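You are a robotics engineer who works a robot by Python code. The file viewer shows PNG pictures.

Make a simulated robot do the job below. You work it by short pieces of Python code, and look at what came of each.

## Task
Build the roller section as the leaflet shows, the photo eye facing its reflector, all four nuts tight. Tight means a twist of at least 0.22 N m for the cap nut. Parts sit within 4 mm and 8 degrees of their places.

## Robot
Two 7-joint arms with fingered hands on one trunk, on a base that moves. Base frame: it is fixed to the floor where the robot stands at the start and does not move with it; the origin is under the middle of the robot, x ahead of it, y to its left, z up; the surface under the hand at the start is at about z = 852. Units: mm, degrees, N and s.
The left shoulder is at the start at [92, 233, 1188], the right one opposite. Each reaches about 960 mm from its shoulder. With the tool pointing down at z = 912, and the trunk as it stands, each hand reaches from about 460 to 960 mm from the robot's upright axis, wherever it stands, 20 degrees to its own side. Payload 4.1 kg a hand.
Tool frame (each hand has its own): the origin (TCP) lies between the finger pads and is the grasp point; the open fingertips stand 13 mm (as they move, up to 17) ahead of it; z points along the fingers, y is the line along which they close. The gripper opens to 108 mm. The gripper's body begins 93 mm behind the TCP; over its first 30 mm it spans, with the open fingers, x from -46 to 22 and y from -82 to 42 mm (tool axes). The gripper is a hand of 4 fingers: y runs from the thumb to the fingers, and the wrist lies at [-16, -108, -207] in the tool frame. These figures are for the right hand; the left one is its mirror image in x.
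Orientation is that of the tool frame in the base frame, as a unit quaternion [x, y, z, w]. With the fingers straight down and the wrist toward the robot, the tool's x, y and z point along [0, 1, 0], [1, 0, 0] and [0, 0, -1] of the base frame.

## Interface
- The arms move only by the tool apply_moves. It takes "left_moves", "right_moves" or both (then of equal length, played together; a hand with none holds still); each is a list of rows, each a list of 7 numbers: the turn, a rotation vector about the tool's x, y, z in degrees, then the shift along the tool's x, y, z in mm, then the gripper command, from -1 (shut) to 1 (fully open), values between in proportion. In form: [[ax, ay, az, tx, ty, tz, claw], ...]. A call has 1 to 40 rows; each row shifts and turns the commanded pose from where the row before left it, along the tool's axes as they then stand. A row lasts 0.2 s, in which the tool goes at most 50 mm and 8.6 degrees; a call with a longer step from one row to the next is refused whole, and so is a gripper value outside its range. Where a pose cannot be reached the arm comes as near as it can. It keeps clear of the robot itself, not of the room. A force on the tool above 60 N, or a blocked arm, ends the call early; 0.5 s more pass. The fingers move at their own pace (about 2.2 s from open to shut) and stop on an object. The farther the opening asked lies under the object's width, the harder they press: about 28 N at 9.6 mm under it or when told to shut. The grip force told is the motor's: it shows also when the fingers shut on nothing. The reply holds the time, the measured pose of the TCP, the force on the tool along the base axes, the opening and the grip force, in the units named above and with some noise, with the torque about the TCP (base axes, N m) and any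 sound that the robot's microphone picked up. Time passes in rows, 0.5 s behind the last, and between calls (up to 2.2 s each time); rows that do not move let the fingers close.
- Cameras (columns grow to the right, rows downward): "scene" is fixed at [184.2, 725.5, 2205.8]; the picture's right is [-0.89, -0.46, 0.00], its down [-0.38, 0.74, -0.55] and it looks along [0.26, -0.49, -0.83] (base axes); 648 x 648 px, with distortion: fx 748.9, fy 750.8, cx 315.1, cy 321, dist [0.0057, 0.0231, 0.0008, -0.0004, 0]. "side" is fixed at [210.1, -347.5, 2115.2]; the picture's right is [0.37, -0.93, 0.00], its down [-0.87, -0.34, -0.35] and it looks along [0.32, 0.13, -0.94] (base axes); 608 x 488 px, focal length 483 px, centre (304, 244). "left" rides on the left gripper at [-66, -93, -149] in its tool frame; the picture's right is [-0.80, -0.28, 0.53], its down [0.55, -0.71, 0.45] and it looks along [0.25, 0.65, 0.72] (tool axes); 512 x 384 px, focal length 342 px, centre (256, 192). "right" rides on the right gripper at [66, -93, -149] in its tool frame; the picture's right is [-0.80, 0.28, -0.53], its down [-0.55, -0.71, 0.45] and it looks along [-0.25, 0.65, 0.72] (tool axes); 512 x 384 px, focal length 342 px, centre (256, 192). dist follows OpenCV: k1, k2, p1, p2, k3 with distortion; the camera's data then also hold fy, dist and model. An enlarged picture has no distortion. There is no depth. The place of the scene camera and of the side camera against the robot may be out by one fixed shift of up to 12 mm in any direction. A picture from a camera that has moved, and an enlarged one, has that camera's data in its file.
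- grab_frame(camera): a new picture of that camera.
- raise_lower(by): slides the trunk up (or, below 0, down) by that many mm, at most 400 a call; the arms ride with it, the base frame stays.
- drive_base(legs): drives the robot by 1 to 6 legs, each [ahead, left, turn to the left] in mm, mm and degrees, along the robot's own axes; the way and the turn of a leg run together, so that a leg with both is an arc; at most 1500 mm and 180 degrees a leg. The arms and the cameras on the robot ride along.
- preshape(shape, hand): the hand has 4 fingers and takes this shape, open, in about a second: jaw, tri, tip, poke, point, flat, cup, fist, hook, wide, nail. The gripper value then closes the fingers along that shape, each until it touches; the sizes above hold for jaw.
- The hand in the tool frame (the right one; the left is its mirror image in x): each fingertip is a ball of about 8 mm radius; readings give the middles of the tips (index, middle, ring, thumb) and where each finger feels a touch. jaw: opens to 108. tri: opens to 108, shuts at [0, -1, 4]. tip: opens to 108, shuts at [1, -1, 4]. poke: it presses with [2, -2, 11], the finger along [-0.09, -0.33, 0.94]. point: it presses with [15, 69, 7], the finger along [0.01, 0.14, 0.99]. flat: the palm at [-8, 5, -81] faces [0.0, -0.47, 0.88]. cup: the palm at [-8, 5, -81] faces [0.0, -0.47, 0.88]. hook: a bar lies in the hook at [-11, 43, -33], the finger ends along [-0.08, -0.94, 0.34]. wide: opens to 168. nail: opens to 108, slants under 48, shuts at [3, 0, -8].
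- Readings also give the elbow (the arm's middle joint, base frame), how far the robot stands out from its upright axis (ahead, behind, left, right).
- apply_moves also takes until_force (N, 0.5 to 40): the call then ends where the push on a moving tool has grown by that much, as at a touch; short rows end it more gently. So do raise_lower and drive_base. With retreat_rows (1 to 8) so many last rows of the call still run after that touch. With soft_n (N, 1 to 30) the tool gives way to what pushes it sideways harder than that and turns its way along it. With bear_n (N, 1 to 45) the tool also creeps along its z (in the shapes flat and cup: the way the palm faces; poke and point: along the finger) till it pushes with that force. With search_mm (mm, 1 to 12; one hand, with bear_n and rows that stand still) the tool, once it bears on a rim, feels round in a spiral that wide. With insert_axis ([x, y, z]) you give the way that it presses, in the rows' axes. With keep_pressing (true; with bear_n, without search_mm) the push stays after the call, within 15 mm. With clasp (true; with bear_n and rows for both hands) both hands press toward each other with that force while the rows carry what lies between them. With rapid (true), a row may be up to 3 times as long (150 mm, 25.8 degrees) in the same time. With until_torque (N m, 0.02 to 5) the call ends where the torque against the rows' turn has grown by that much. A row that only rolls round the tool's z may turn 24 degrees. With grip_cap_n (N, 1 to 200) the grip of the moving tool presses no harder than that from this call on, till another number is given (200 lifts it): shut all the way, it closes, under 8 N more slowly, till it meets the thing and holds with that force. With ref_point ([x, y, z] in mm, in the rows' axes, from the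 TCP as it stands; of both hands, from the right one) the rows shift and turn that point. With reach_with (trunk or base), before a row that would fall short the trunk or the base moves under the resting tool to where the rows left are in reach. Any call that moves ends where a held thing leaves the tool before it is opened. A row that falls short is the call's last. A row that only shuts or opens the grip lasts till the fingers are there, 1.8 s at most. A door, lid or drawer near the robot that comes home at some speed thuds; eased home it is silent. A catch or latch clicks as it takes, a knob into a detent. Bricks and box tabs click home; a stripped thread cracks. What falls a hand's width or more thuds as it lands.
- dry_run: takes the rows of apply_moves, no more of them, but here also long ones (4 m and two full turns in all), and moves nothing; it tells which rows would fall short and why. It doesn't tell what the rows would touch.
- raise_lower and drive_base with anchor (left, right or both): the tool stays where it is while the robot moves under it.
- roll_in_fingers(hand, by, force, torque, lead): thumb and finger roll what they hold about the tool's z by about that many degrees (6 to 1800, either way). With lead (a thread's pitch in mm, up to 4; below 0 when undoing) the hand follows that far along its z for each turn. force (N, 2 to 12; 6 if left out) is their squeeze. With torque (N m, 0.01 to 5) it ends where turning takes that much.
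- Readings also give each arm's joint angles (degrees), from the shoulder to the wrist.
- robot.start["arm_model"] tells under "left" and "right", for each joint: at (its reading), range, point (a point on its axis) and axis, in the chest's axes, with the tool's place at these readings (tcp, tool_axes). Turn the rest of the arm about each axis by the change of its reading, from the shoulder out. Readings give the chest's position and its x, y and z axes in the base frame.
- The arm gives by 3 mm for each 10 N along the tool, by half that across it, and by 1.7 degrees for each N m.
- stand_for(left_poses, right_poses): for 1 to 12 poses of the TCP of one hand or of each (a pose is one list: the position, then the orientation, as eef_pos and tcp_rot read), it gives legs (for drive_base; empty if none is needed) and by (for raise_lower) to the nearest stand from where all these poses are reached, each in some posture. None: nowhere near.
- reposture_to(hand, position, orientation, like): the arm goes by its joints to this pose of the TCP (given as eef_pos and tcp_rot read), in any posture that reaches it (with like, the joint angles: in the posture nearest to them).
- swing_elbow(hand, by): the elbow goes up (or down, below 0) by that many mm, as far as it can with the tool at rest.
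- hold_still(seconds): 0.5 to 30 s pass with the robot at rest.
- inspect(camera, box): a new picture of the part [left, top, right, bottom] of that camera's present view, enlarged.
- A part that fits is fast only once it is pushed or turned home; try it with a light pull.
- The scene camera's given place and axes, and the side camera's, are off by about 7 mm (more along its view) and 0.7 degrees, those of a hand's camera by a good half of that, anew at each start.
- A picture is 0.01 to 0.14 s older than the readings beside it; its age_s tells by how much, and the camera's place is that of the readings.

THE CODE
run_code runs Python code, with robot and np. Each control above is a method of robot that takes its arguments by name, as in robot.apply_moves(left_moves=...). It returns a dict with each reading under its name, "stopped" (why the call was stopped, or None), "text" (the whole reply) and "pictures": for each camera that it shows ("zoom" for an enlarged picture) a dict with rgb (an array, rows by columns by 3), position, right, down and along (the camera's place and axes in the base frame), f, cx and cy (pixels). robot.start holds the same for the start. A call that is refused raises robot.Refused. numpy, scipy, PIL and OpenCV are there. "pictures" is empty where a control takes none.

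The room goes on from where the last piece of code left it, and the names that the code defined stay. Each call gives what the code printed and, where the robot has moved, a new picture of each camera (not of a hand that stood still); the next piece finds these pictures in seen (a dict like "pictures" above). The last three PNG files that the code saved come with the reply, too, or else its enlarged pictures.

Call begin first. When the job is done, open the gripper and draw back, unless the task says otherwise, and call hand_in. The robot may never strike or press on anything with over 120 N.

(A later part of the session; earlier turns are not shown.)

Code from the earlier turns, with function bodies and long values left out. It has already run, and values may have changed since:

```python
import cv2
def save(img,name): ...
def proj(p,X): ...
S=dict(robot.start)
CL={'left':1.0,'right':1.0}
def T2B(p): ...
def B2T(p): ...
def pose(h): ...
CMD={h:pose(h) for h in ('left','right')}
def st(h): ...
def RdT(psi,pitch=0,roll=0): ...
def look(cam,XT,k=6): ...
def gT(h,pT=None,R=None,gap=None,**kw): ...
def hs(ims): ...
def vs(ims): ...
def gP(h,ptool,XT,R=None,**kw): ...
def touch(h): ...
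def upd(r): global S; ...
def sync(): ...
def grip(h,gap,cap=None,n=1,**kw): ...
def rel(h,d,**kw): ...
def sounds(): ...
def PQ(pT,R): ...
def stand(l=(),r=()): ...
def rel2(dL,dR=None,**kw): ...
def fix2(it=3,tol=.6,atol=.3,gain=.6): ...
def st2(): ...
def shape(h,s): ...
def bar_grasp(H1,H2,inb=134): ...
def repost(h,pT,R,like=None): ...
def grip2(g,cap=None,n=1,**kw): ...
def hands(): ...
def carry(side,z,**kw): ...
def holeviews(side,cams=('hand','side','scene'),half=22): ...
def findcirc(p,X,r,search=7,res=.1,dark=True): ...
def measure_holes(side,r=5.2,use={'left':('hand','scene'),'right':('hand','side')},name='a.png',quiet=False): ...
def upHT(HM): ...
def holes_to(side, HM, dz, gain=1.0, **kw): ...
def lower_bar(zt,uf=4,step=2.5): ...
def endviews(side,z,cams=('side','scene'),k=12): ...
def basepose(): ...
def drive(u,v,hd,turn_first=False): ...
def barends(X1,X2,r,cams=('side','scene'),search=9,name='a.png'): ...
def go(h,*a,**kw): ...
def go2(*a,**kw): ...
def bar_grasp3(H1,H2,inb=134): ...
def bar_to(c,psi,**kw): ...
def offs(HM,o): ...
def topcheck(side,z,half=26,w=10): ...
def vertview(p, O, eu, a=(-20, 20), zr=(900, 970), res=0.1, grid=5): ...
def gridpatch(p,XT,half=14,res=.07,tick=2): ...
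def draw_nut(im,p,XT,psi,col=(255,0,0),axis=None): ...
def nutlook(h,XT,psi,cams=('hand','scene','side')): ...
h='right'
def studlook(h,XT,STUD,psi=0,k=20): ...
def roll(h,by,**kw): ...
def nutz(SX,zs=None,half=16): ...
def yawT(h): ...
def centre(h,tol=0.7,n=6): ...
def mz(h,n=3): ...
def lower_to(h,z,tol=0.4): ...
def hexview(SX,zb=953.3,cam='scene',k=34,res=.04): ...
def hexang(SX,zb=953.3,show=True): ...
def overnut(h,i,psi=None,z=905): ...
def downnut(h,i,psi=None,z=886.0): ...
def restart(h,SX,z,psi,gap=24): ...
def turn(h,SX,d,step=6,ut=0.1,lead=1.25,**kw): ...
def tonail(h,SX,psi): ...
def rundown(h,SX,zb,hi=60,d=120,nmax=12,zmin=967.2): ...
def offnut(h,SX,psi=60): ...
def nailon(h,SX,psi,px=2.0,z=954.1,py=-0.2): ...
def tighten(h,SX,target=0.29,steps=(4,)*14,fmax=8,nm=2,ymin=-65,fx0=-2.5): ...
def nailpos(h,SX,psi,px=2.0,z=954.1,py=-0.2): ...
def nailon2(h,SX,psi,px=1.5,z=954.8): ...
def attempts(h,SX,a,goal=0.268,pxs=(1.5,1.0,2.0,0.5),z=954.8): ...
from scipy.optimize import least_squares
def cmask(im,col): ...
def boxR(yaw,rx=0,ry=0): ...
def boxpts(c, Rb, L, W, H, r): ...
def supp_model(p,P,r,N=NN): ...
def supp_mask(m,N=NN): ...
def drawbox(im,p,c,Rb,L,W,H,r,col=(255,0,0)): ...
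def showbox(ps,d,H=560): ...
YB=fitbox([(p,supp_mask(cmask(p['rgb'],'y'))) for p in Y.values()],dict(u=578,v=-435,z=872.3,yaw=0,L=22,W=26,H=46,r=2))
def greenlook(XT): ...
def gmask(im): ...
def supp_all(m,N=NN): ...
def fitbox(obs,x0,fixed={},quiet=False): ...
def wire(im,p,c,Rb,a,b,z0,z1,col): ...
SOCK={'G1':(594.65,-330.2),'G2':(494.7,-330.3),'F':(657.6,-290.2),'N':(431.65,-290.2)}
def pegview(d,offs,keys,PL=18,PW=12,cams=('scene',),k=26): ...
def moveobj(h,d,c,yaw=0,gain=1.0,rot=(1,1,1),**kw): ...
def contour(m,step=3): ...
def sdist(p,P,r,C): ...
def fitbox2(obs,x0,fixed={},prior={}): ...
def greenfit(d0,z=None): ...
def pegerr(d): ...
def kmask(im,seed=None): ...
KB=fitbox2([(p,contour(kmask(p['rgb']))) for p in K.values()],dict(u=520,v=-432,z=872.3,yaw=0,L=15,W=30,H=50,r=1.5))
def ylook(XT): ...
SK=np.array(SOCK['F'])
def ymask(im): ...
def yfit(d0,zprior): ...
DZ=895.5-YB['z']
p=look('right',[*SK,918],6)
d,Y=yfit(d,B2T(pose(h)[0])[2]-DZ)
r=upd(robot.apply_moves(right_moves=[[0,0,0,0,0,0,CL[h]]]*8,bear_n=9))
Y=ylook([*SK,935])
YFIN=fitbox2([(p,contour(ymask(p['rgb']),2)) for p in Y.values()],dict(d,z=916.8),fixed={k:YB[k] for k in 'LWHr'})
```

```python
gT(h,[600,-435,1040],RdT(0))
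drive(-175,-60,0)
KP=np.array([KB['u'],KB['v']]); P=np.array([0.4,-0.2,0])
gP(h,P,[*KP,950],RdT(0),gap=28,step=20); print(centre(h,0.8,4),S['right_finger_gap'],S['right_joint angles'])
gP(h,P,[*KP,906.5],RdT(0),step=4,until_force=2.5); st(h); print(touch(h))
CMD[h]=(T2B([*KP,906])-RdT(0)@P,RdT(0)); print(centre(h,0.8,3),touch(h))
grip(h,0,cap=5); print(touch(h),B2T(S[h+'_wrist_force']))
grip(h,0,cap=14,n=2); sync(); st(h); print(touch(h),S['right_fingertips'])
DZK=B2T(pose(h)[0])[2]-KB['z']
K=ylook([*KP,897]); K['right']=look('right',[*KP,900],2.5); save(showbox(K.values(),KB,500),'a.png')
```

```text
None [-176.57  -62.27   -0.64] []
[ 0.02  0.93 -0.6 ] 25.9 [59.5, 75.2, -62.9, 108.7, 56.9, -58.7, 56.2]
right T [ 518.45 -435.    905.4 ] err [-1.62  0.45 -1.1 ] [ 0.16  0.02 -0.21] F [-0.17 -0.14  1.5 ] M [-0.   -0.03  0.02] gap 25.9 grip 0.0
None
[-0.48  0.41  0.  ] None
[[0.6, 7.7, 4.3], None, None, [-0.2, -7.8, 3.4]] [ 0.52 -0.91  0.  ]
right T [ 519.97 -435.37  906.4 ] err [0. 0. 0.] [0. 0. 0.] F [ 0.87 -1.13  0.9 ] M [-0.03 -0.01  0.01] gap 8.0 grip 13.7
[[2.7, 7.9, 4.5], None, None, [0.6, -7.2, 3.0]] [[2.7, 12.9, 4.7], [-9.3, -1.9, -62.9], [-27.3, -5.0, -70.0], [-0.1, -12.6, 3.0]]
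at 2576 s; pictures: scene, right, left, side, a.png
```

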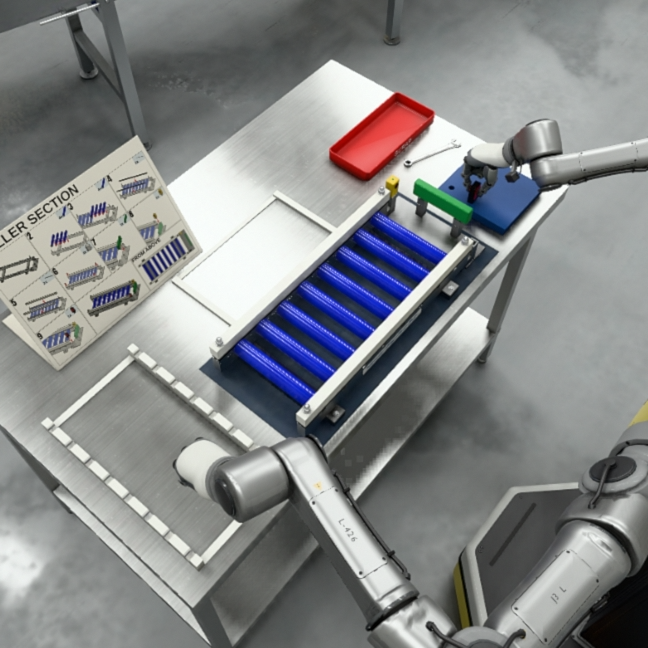

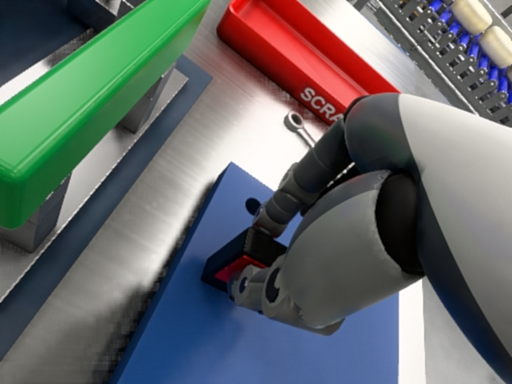

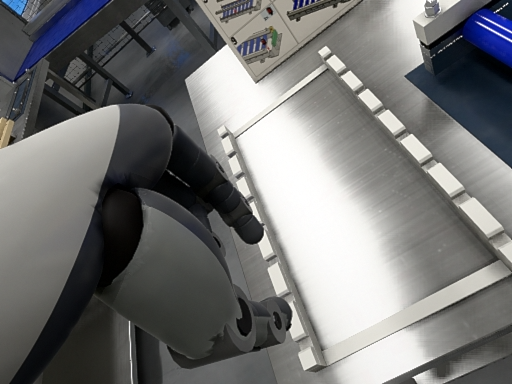

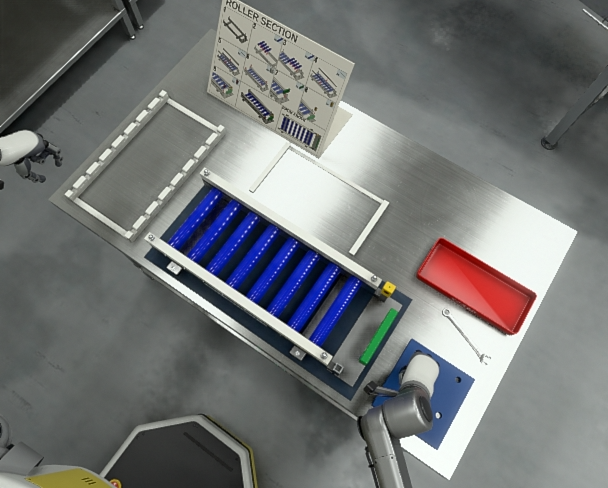

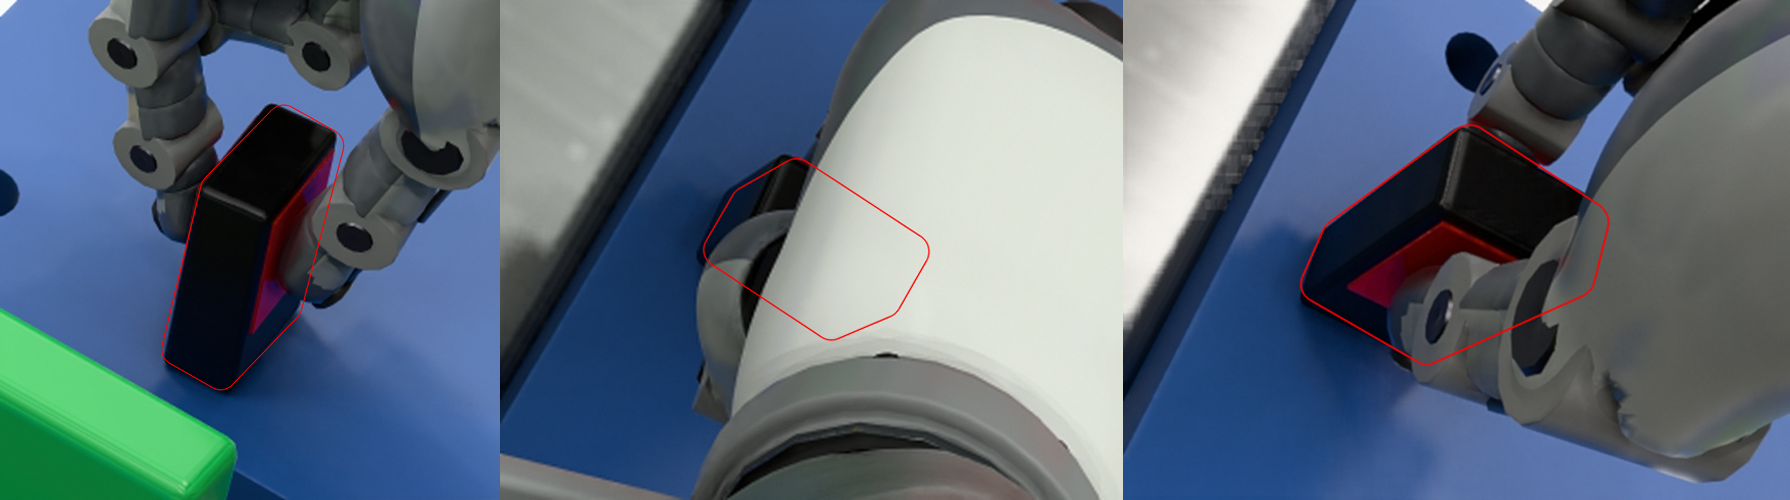

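```python
r=rel(h,[0,0,24],step=3,until_force=8); st(h); print(touch(h))
rel(h,[0,0,95],step=15)
SK=np.array(SOCK['N'])
gP(h,[1.2,0.2,0],[*SK,1025],RdT(0),step=20)
gP(h,[1.2,0.2,0],[*SK,978],RdT(0),step=8); print(centre(h,0.8,3)); st(h); print(touch(h),S['right_joint angles'])
d=dict(KB,u=SK[0],v=SK[1],z=B2T(pose(h)[0])[2]-34.1,yaw=0,rx=0,ry=0,L=15,H=50,W=30,r=1.5)
def kview(d,k=18):
    ims=[]
    for c in ('scene','right'):
        p=look(c,[d['u'],d['v'],d['z']+10],k if c=='scene' else 3); im=(255*(p['rgb']/255.)**.55).astype(np.uint8)
        Rb=boxR(d['yaw'],d['rx'],d['ry']); c0=np.array([d['u'],d['v'],d['z']])
        drawbox(im,p,c0,Rb,d['L'],d['W'],d['H'],d['r']); wire(im,p,c0,Rb,12,12,-15,-14.99,(255,128,0)); wire(im,p,[*SK,916.4],np.eye(3),13,13,0,.01,(0,255,0))
        ims.append(cv2.resize(im,None,fx=720/im.shape[0],fy=720/im.shape[0],interpolation=cv2.INTER_CUBIC))
    return hs(ims)
save(kview(d),'a.png')
```

```text
right T [ 520.87 -435.27  930.2 ] err [ 0.9  0.1 -0.2] [ 0.02 -0.16  0.16] F [-0.01 -0.41 -0.2 ] M [ 0.02 -0.04 -0.02] gap 8.3 grip 14.1
[[2.3, 8.0, 4.2], None, None, [0.7, -8.5, 2.7]]
[ 0.35  0.02 -0.3 ]
right T [ 431.8  -291.38  977.7 ] err [ 0.35  0.02 -0.3 ] [-0.05 -0.25  0.11] F [ 0.37  0.19 -0.4 ] M [-0.02  0.03 -0.01] gap 7.7 grip 14.4
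[[3.1, 7.9, 5.0], None, None, [1.2, -6.7, 3.0]] [64.7, 69.9, -64.8, 131.1, 49.4, -77.6, 79.1]
at 2585 s; pictures: scene, right, side, a.png
```

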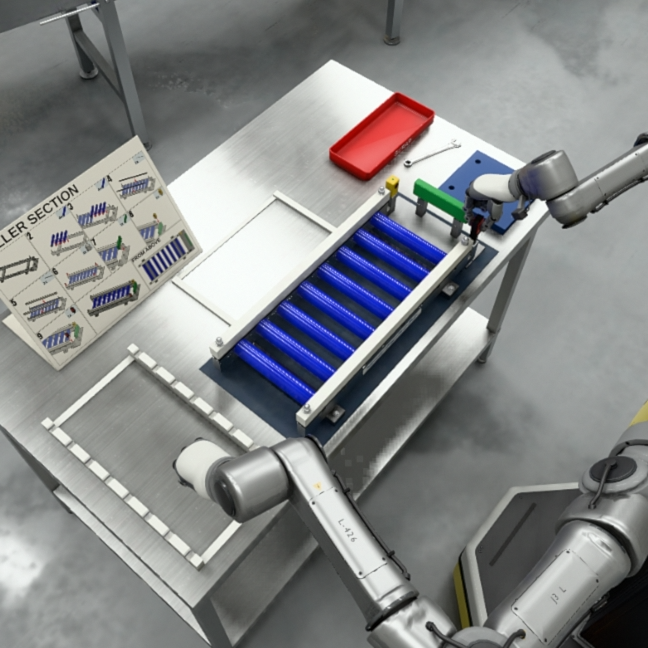

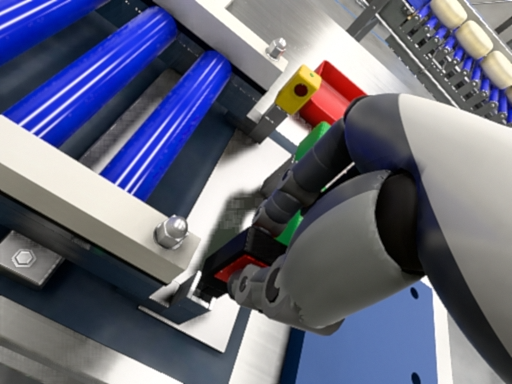

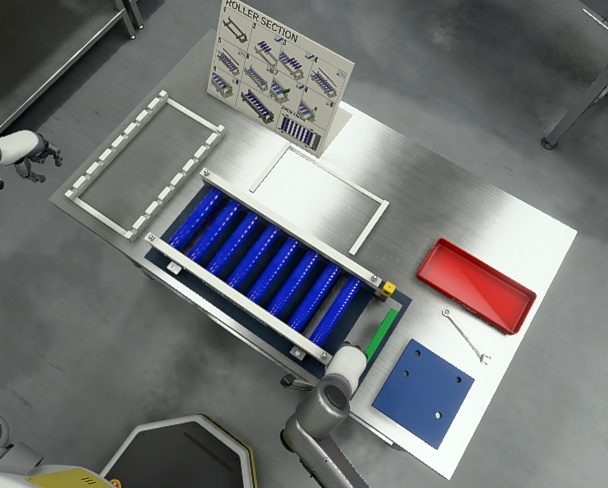

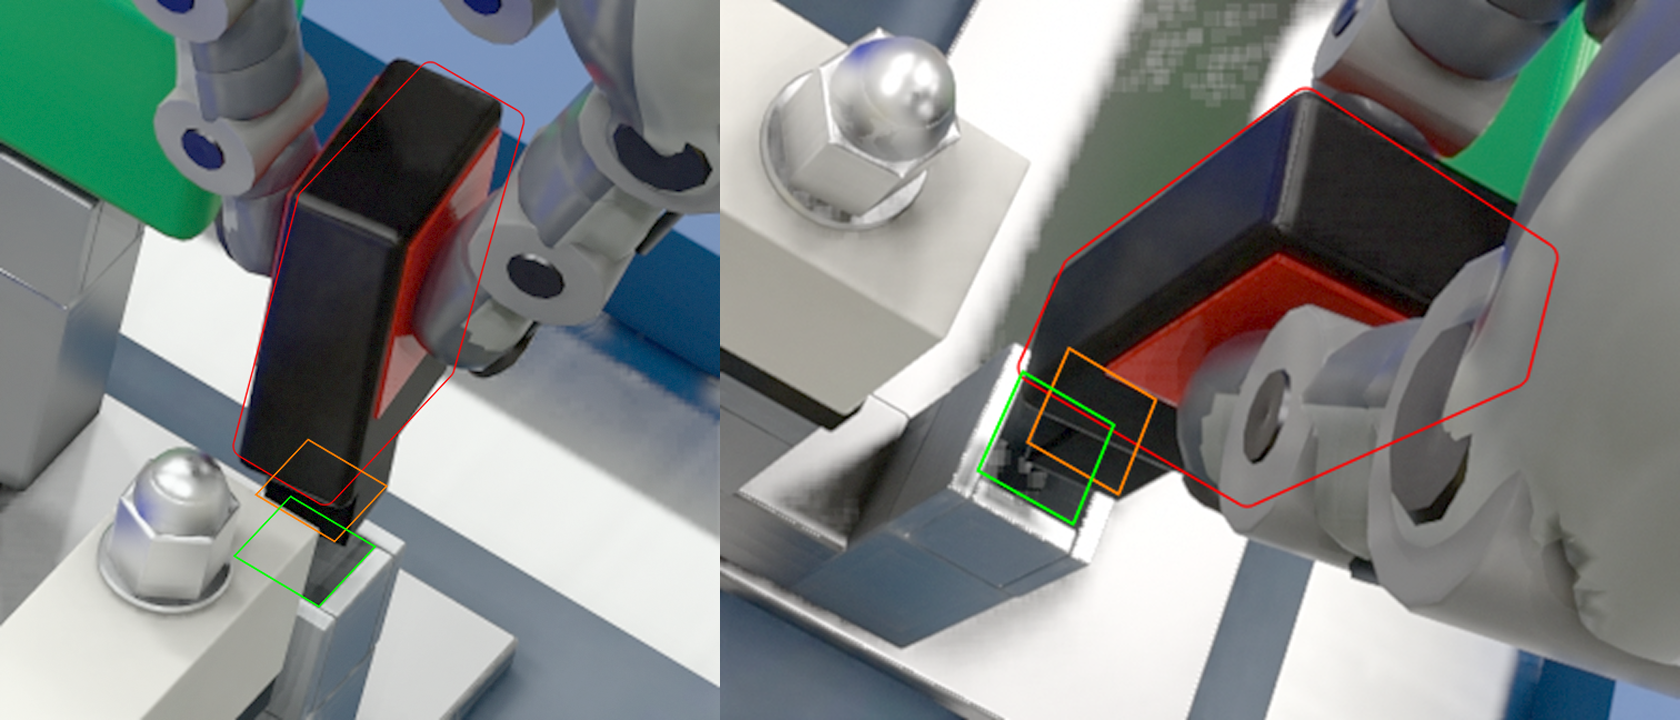

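```python
ps=look('scene',[d['u'],d['v'],d['z']+10],18); ph=look('right',[d['u'],d['v'],d['z']+10],3)
a,b,Hh=7.1,14.6,49.6
SP=[((a,-b,Hh),(396,60)),((-a,-b,Hh),(501,101)),((-a,b,Hh),(401,241)),((a,b,Hh),(296,193)),((a,b,.4),(239,463)),((-a,b,.4),(350,510)),((-6,6,-15),(346,545)),((6,6,-15),(265,490))]
HP=[((a,b,Hh),(1303-720,90)),((-a,b,Hh),(1276-720,226)),((a,b,.4),(1066-720,268)),((-a,b,.4),(1022-720,398))]
def kres(x):
    Rb=boxR(*x[3:6]); out=[]
    for P_,uv in SP: out+=list((proj(ps,T2B(x[:3]+Rb@np.array(P_)))-np.array(uv)*648/720)/7)
    for P_,uv in HP: out+=list((proj(ph,T2B(x[:3]+Rb@np.array(P_)))+x[6:8]-np.array(uv)/1.875)/5.5)
    return np.r_[out,(x[2]-d['z'])/1.0*.4,x[6:8]/5.5*.3]
f=least_squares(kres,np.array([d['u'],d['v'],d['z'],0,0,0,0,0.])); print(f.x.round(2)); print(f.fun.round(1))
d=dict(d,u=f.x[0],v=f.x[1],z=f.x[2],yaw=f.x[3],rx=f.x[4],ry=f.x[5])
print('peg err',np.array([d['u'],d['v'],d['z']])+boxR(d['yaw'],d['rx'],d['ry'])@[0,0,-15]-[*SK,916.4])
save(kview(d),'a.png')
```

```text
[ 431.99 -291.09  942.81    7.14    0.12    2.03    1.62   -0.16]
[ 0.6 -1.2  0.5 -0.8 -0.1  0.5  0.   0.9  0.2 -0.  -1.  -0.3  0.2 -0.7 -0.4  1.6  0.1 -0.3 -0.2 -0.2 -0.4  0.6  0.4 -0.2 -0.3  0.1 -0. ]
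peg err [-0.19 -0.92 11.42]
at 2585 s; pictures: a.png
```

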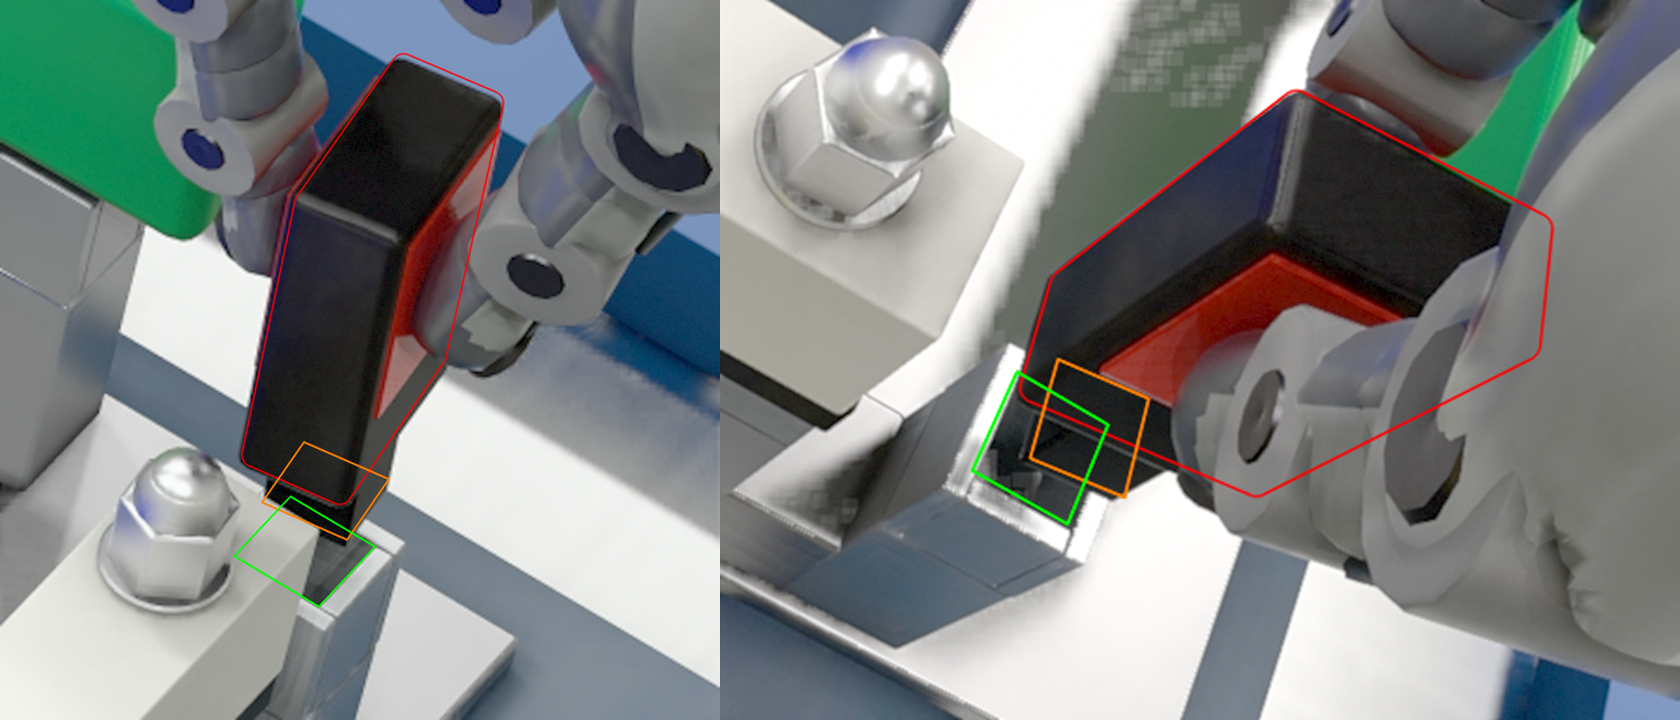

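```python
d['yaw']=7.6; d['v']+=0.3
moveobj(h,d,[SK[0],SK[1],940],0,gain=1.0,rot=(1,0.8,1),astep=2); centre(h,0.7,2)
sync(); rel(h,[0,0,-5.3],step=1.5,still=1); st(h)
d=dict(d,u=SK[0],v=SK[1],z=B2T(pose(h)[0])[2]-34.9,yaw=0,rx=0,ry=0,L=14.3,H=48.6); print(d['z'])
save(kview(d),'a.png')
p=look('right',[*SK,918],7); p2=look('scene',[*SK,921],45)
save(hs([cv2.resize((255*(p['rgb']/255.)**.45).astype(np.uint8),None,fx=648/384,fy=648/384),(255*(p2['rgb']/255.)**.5).astype(np.uint8)]),'b.png')
```

```text
right T [ 431.44 -288.9   969.6 ] err [-0.46  1.13 -0.9 ] [0. 0. 0.] F [ 0.37  0.19 -1.7 ] M [ 0.03 -0.    0.01] gap 7.7 grip 13.9
934.7
at 2590 s; pictures: scene, right, side, a.png, b.png
```

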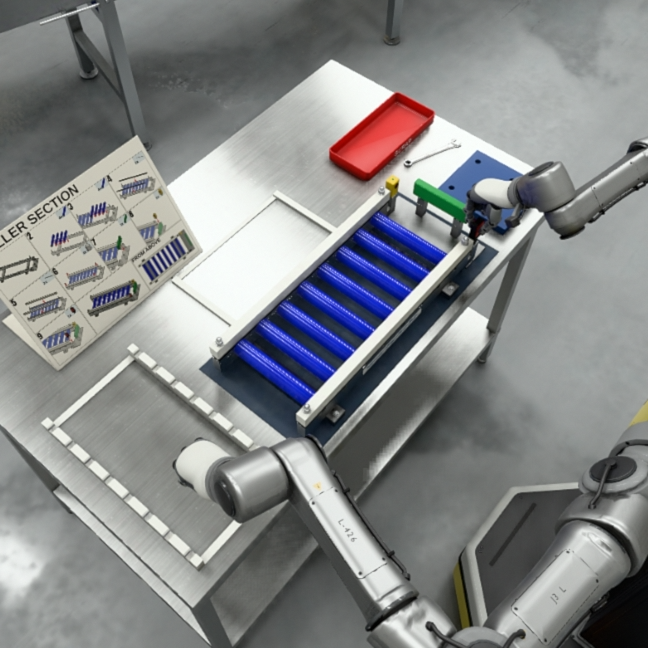

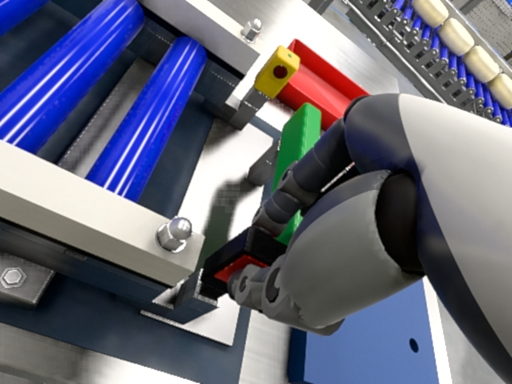

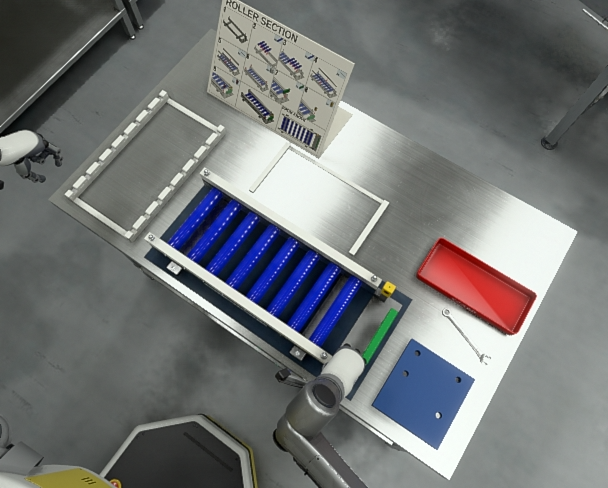

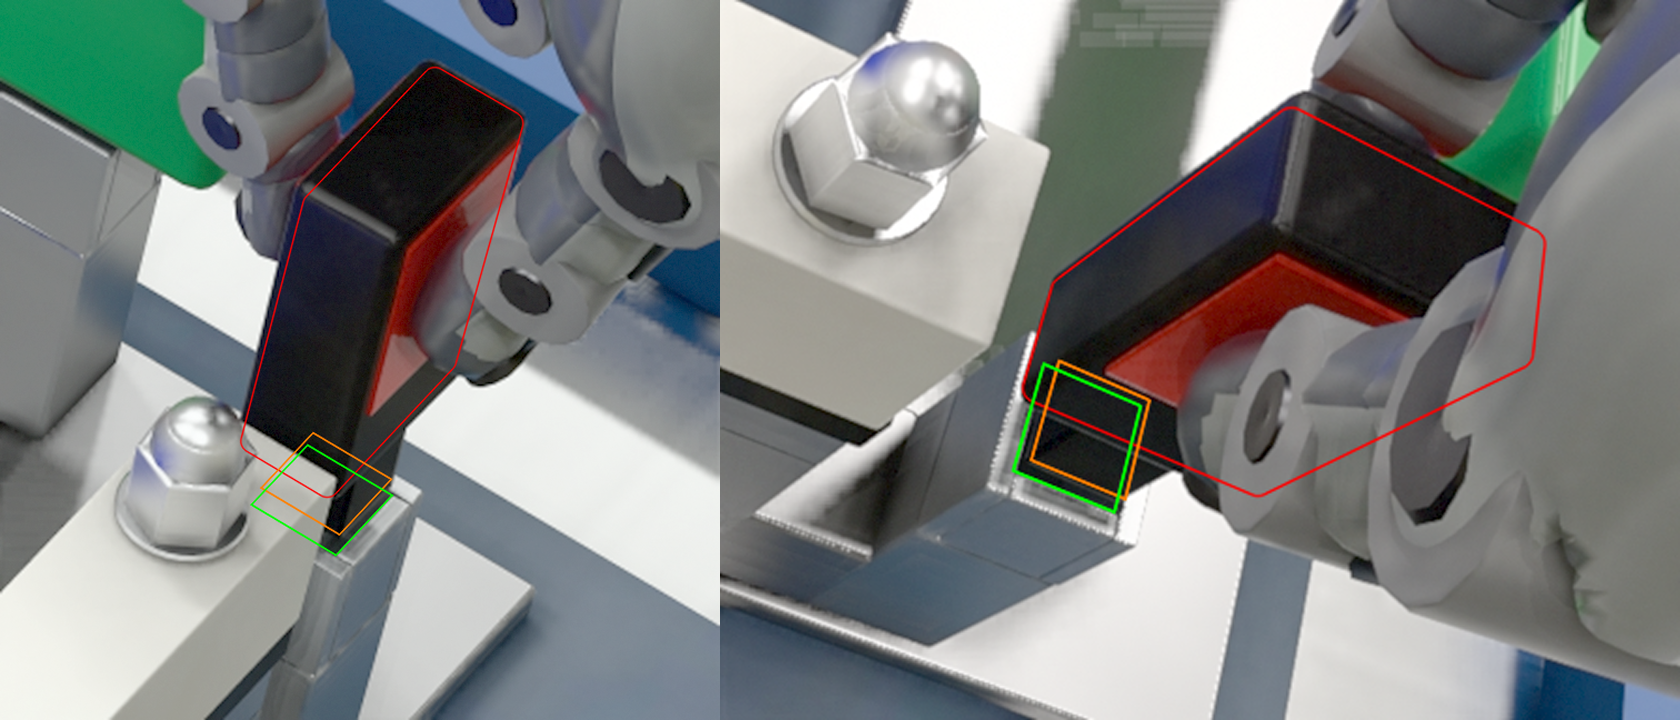

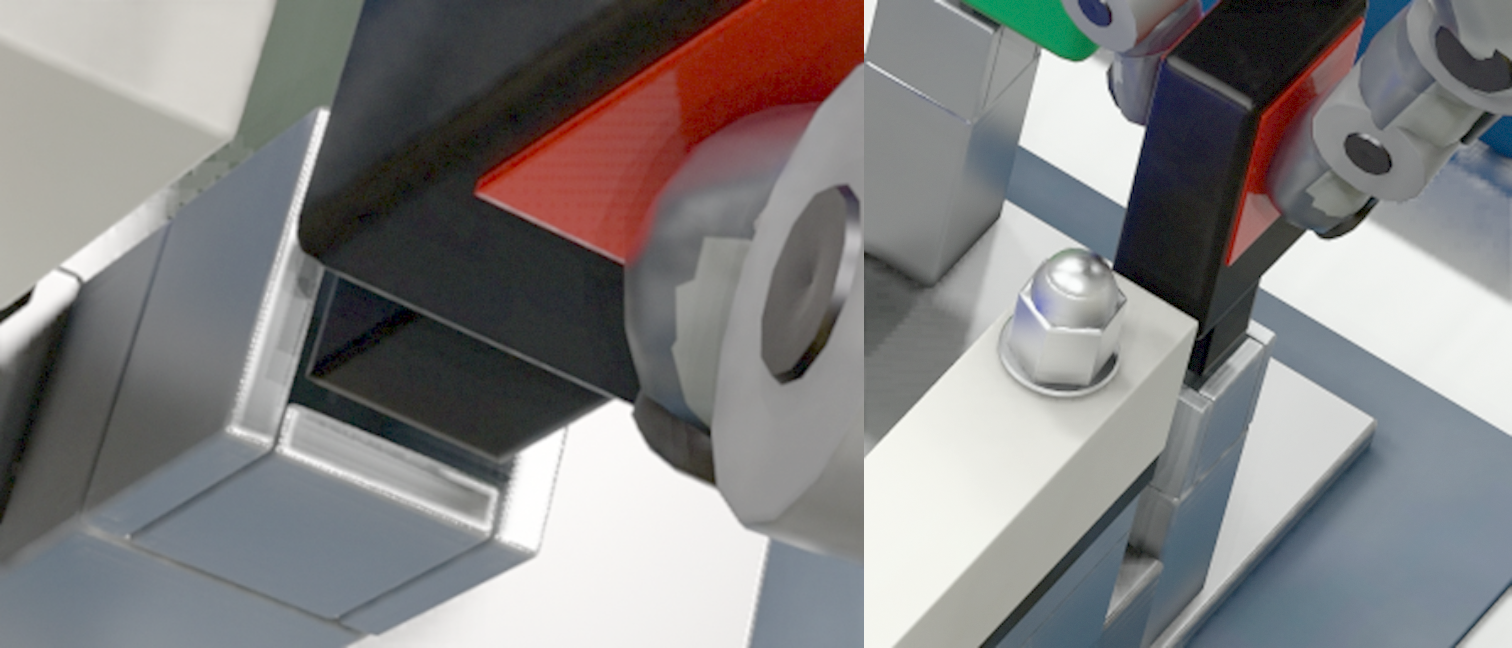

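```python
sync(); r=rel(h,[0.1,-0.4,-9],step=1,until_force=3); st(h); print(sounds(),touch(h))
d['z']=B2T(pose(h)[0])[2]-34.9; print(d['z'])
save(kview(d),'a.png')
```

```text
right T [ 431.   -290.13  960.3 ] err [-0.54 -0.83 -0.3 ] [0. 0. 0.] F [0.13 0.34 0.3 ] M [-0.01 -0.01 -0.03] gap 7.5 grip 14.1
[] [[3.2, 8.7, 5.1], None, None, [1.6, -7.3, 3.0]]
925.4
at 2592 s; pictures: scene, right, side, a.png
```

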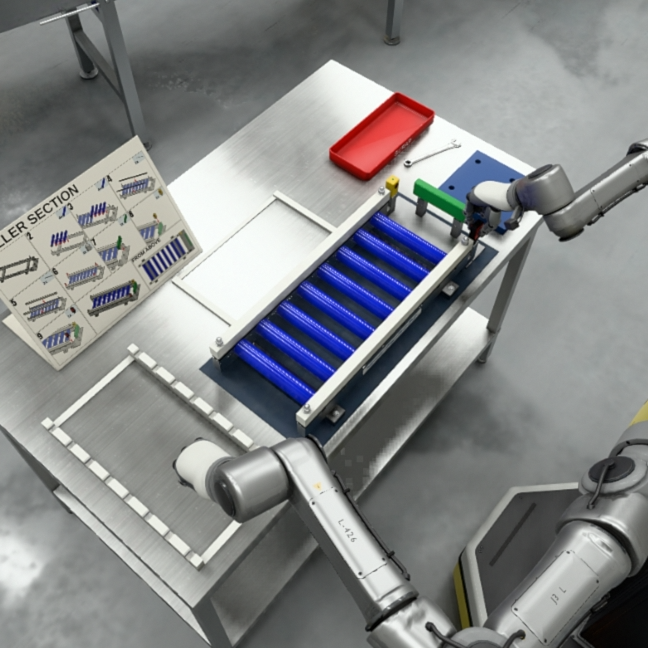

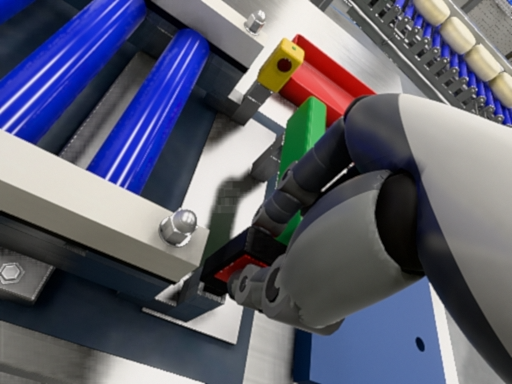

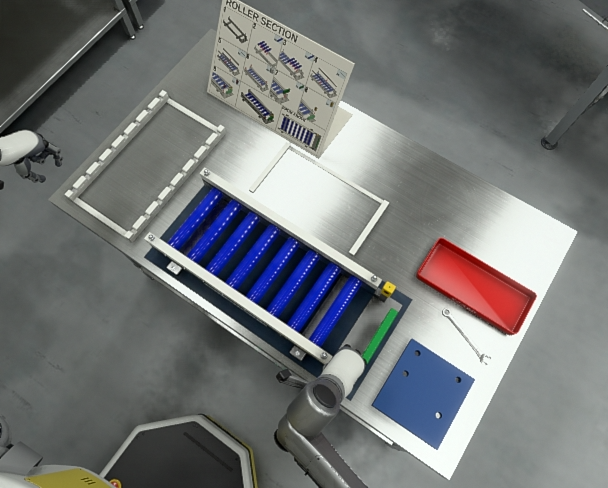

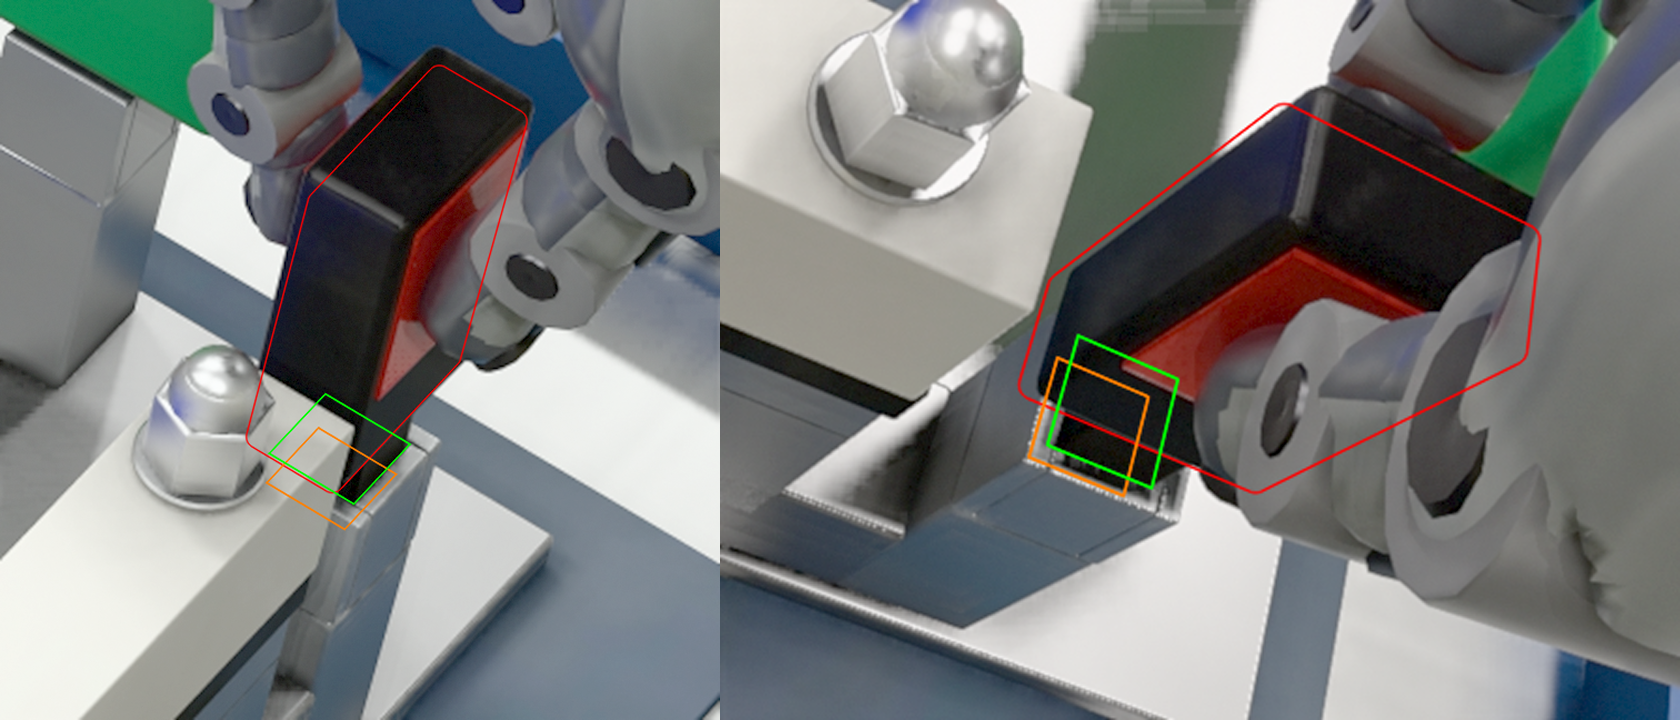

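```python
sync(); r=rel(h,[0,0,-14],step=1.2,until_force=4); st(h); print(sounds(),touch(h))
d['z']=916.6; print(B2T(pose(h)[0])[2]-34.1)
save(kview(d),'a.png')
```

```text
STOPPED: stopped in row 12 (right hand): the force on the tool changed by as much as was asked; the commanded pose now lies on the row's line, as far along as the tool got
right T [ 431.81 -290.97  950.8 ] err [0. 0. 0.] [0. 0. 0.] F [-0.11  0.49  0.5 ] M [-0.02 -0.01 -0.02] gap 8.1 grip 14.5
[] [[3.2, 8.3, 4.9], None, None, [1.4, -8.1, 3.1]]
916.6999999999999
at 2595 s; pictures: scene, right, side, a.png
```

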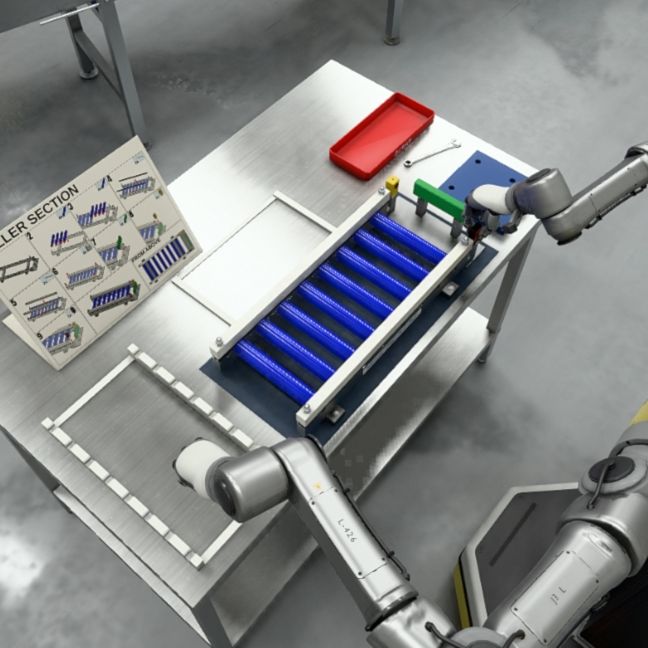

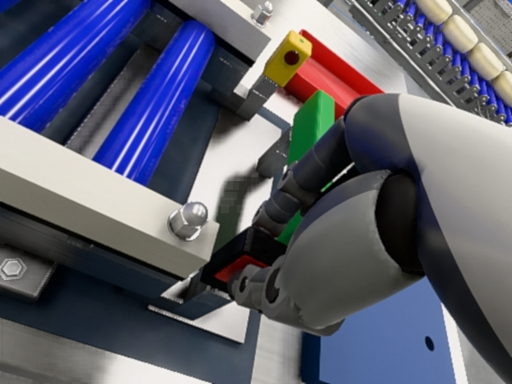

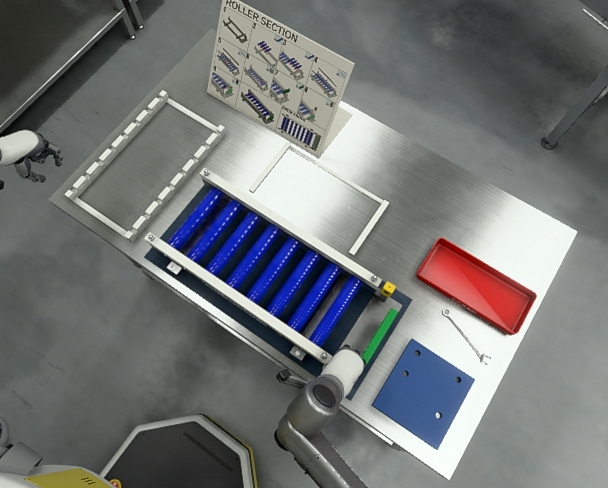

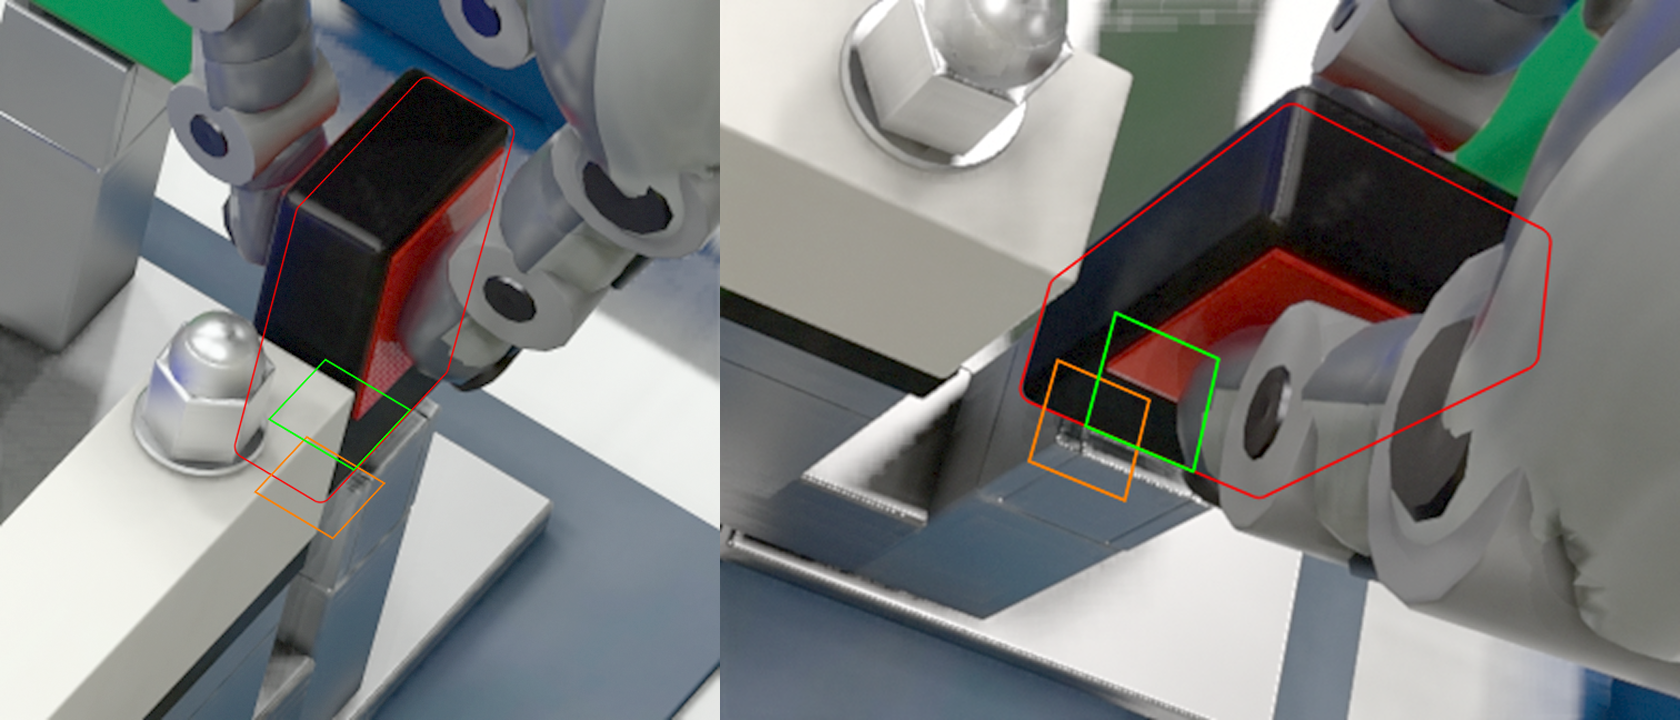

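```python
r=upd(robot.apply_moves(right_moves=[[0,0,0,0,0,0,CL[h]]]*8,bear_n=9)); sync(); print(r['stopped'],sounds()); st(h); print(touch(h))
rel(h,[0,0,1.2],still=1)
grip(h,26); sync(); st(h); print(touch(h))
rel(h,[0,0,14],step=3,until_force=3); rel(h,[0,0,70],step=10); st(h)
gT(h,[470,-560,1100],RdT(0))
K=ylook([*SK,938])
KFIN=dict(KB,u=SK[0],v=SK[1],z=KB['z']+916.4-872.3,yaw=0)
save(showbox(K.values(),KFIN,620),'a.png')
p=look('right',[520,-300,935],1.6); save(p['rgb'],'b.png')
```

```text
None []
right T [ 431.98 -291.24  949.1 ] err [0. 0. 0.] [0. 0. 0.] F [-0.37  0.74  9.4 ] M [ 0.06 -0.07  0.  ] gap 8.6 grip 13.4
[[3.5, 8.1, 5.1], None, None, [1.0, -8.2, 2.9]]
right T [ 431.9  -291.36  949.1 ] err [0. 0. 0.] [0. 0. 0.] F [-0.13 -0.34  0.8 ] M [-0.01 -0.01  0.  ] gap 27.6 grip 0.0
None
right T [ 431.36 -291.69 1031.  ] err [-0.54 -0.33 -2.1 ] [0.16 0.01 0.  ] F [0.87 1.12 0.5 ] M [0.01 0.03 0.  ] gap 27.6 grip 0.0
at 2606 s; pictures: scene, right, side, a.png, b.png
```

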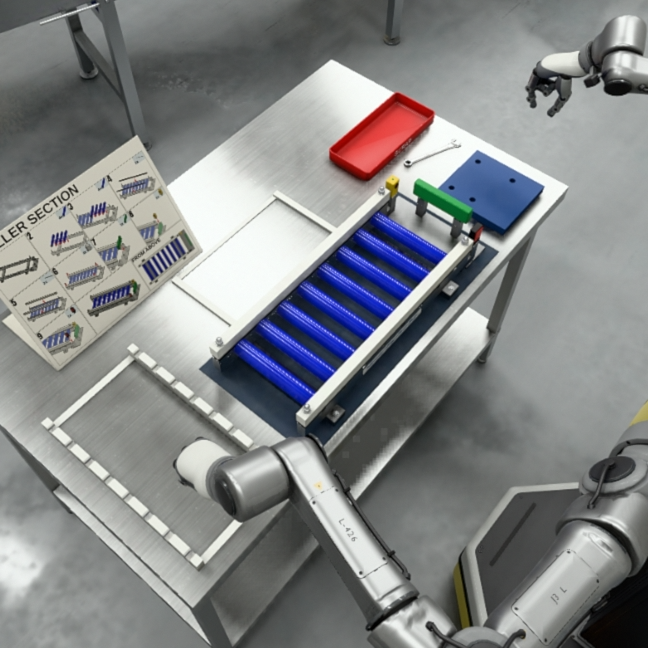

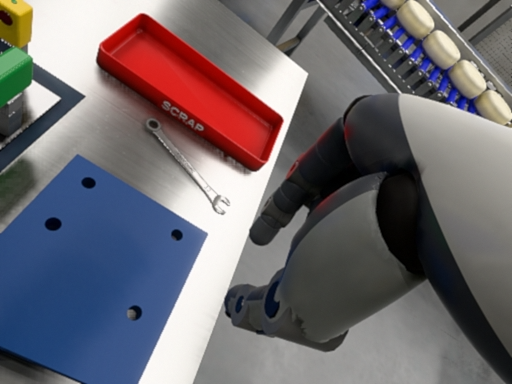

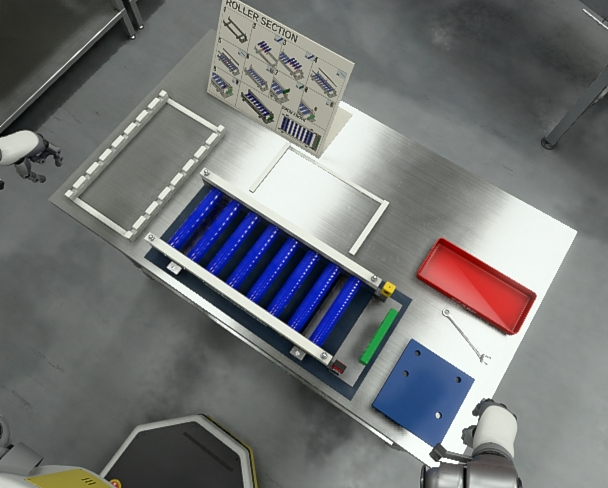

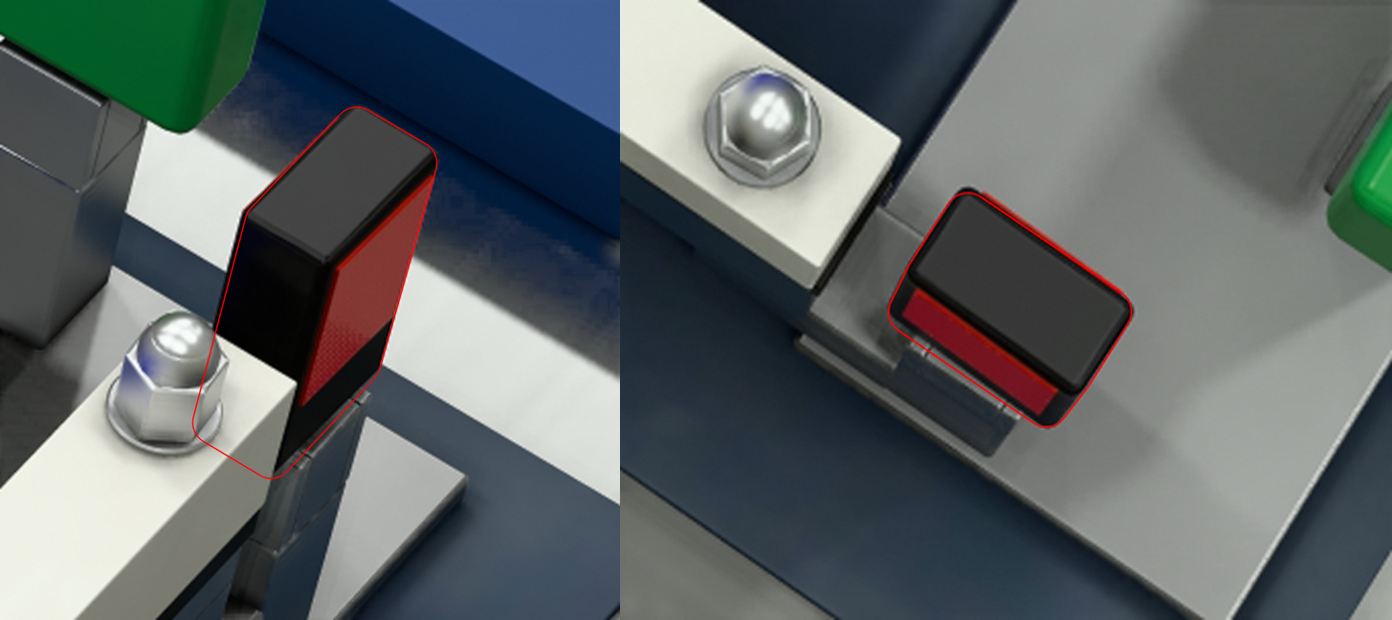

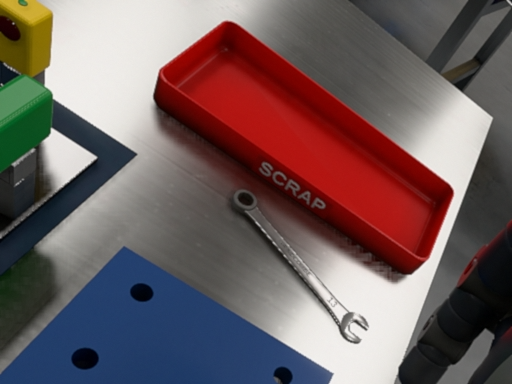

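```python
from PIL import Image
r=robot.grab_frame(camera='scene')
Image.fromarray(r['pictures']['scene']['rgb']).resize((1100,1100)).save('a.png')
r=robot.grab_frame(camera='side')
Image.fromarray(r['pictures']['side']['rgb']).resize((1216,976)).save('b.png')
print(r['text'][:1500])
import inspect as _i
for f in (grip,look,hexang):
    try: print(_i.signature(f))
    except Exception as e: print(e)
```

```text
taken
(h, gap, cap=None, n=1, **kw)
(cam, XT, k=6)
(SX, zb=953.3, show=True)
at 2606 s; pictures: a.png, b.png
```

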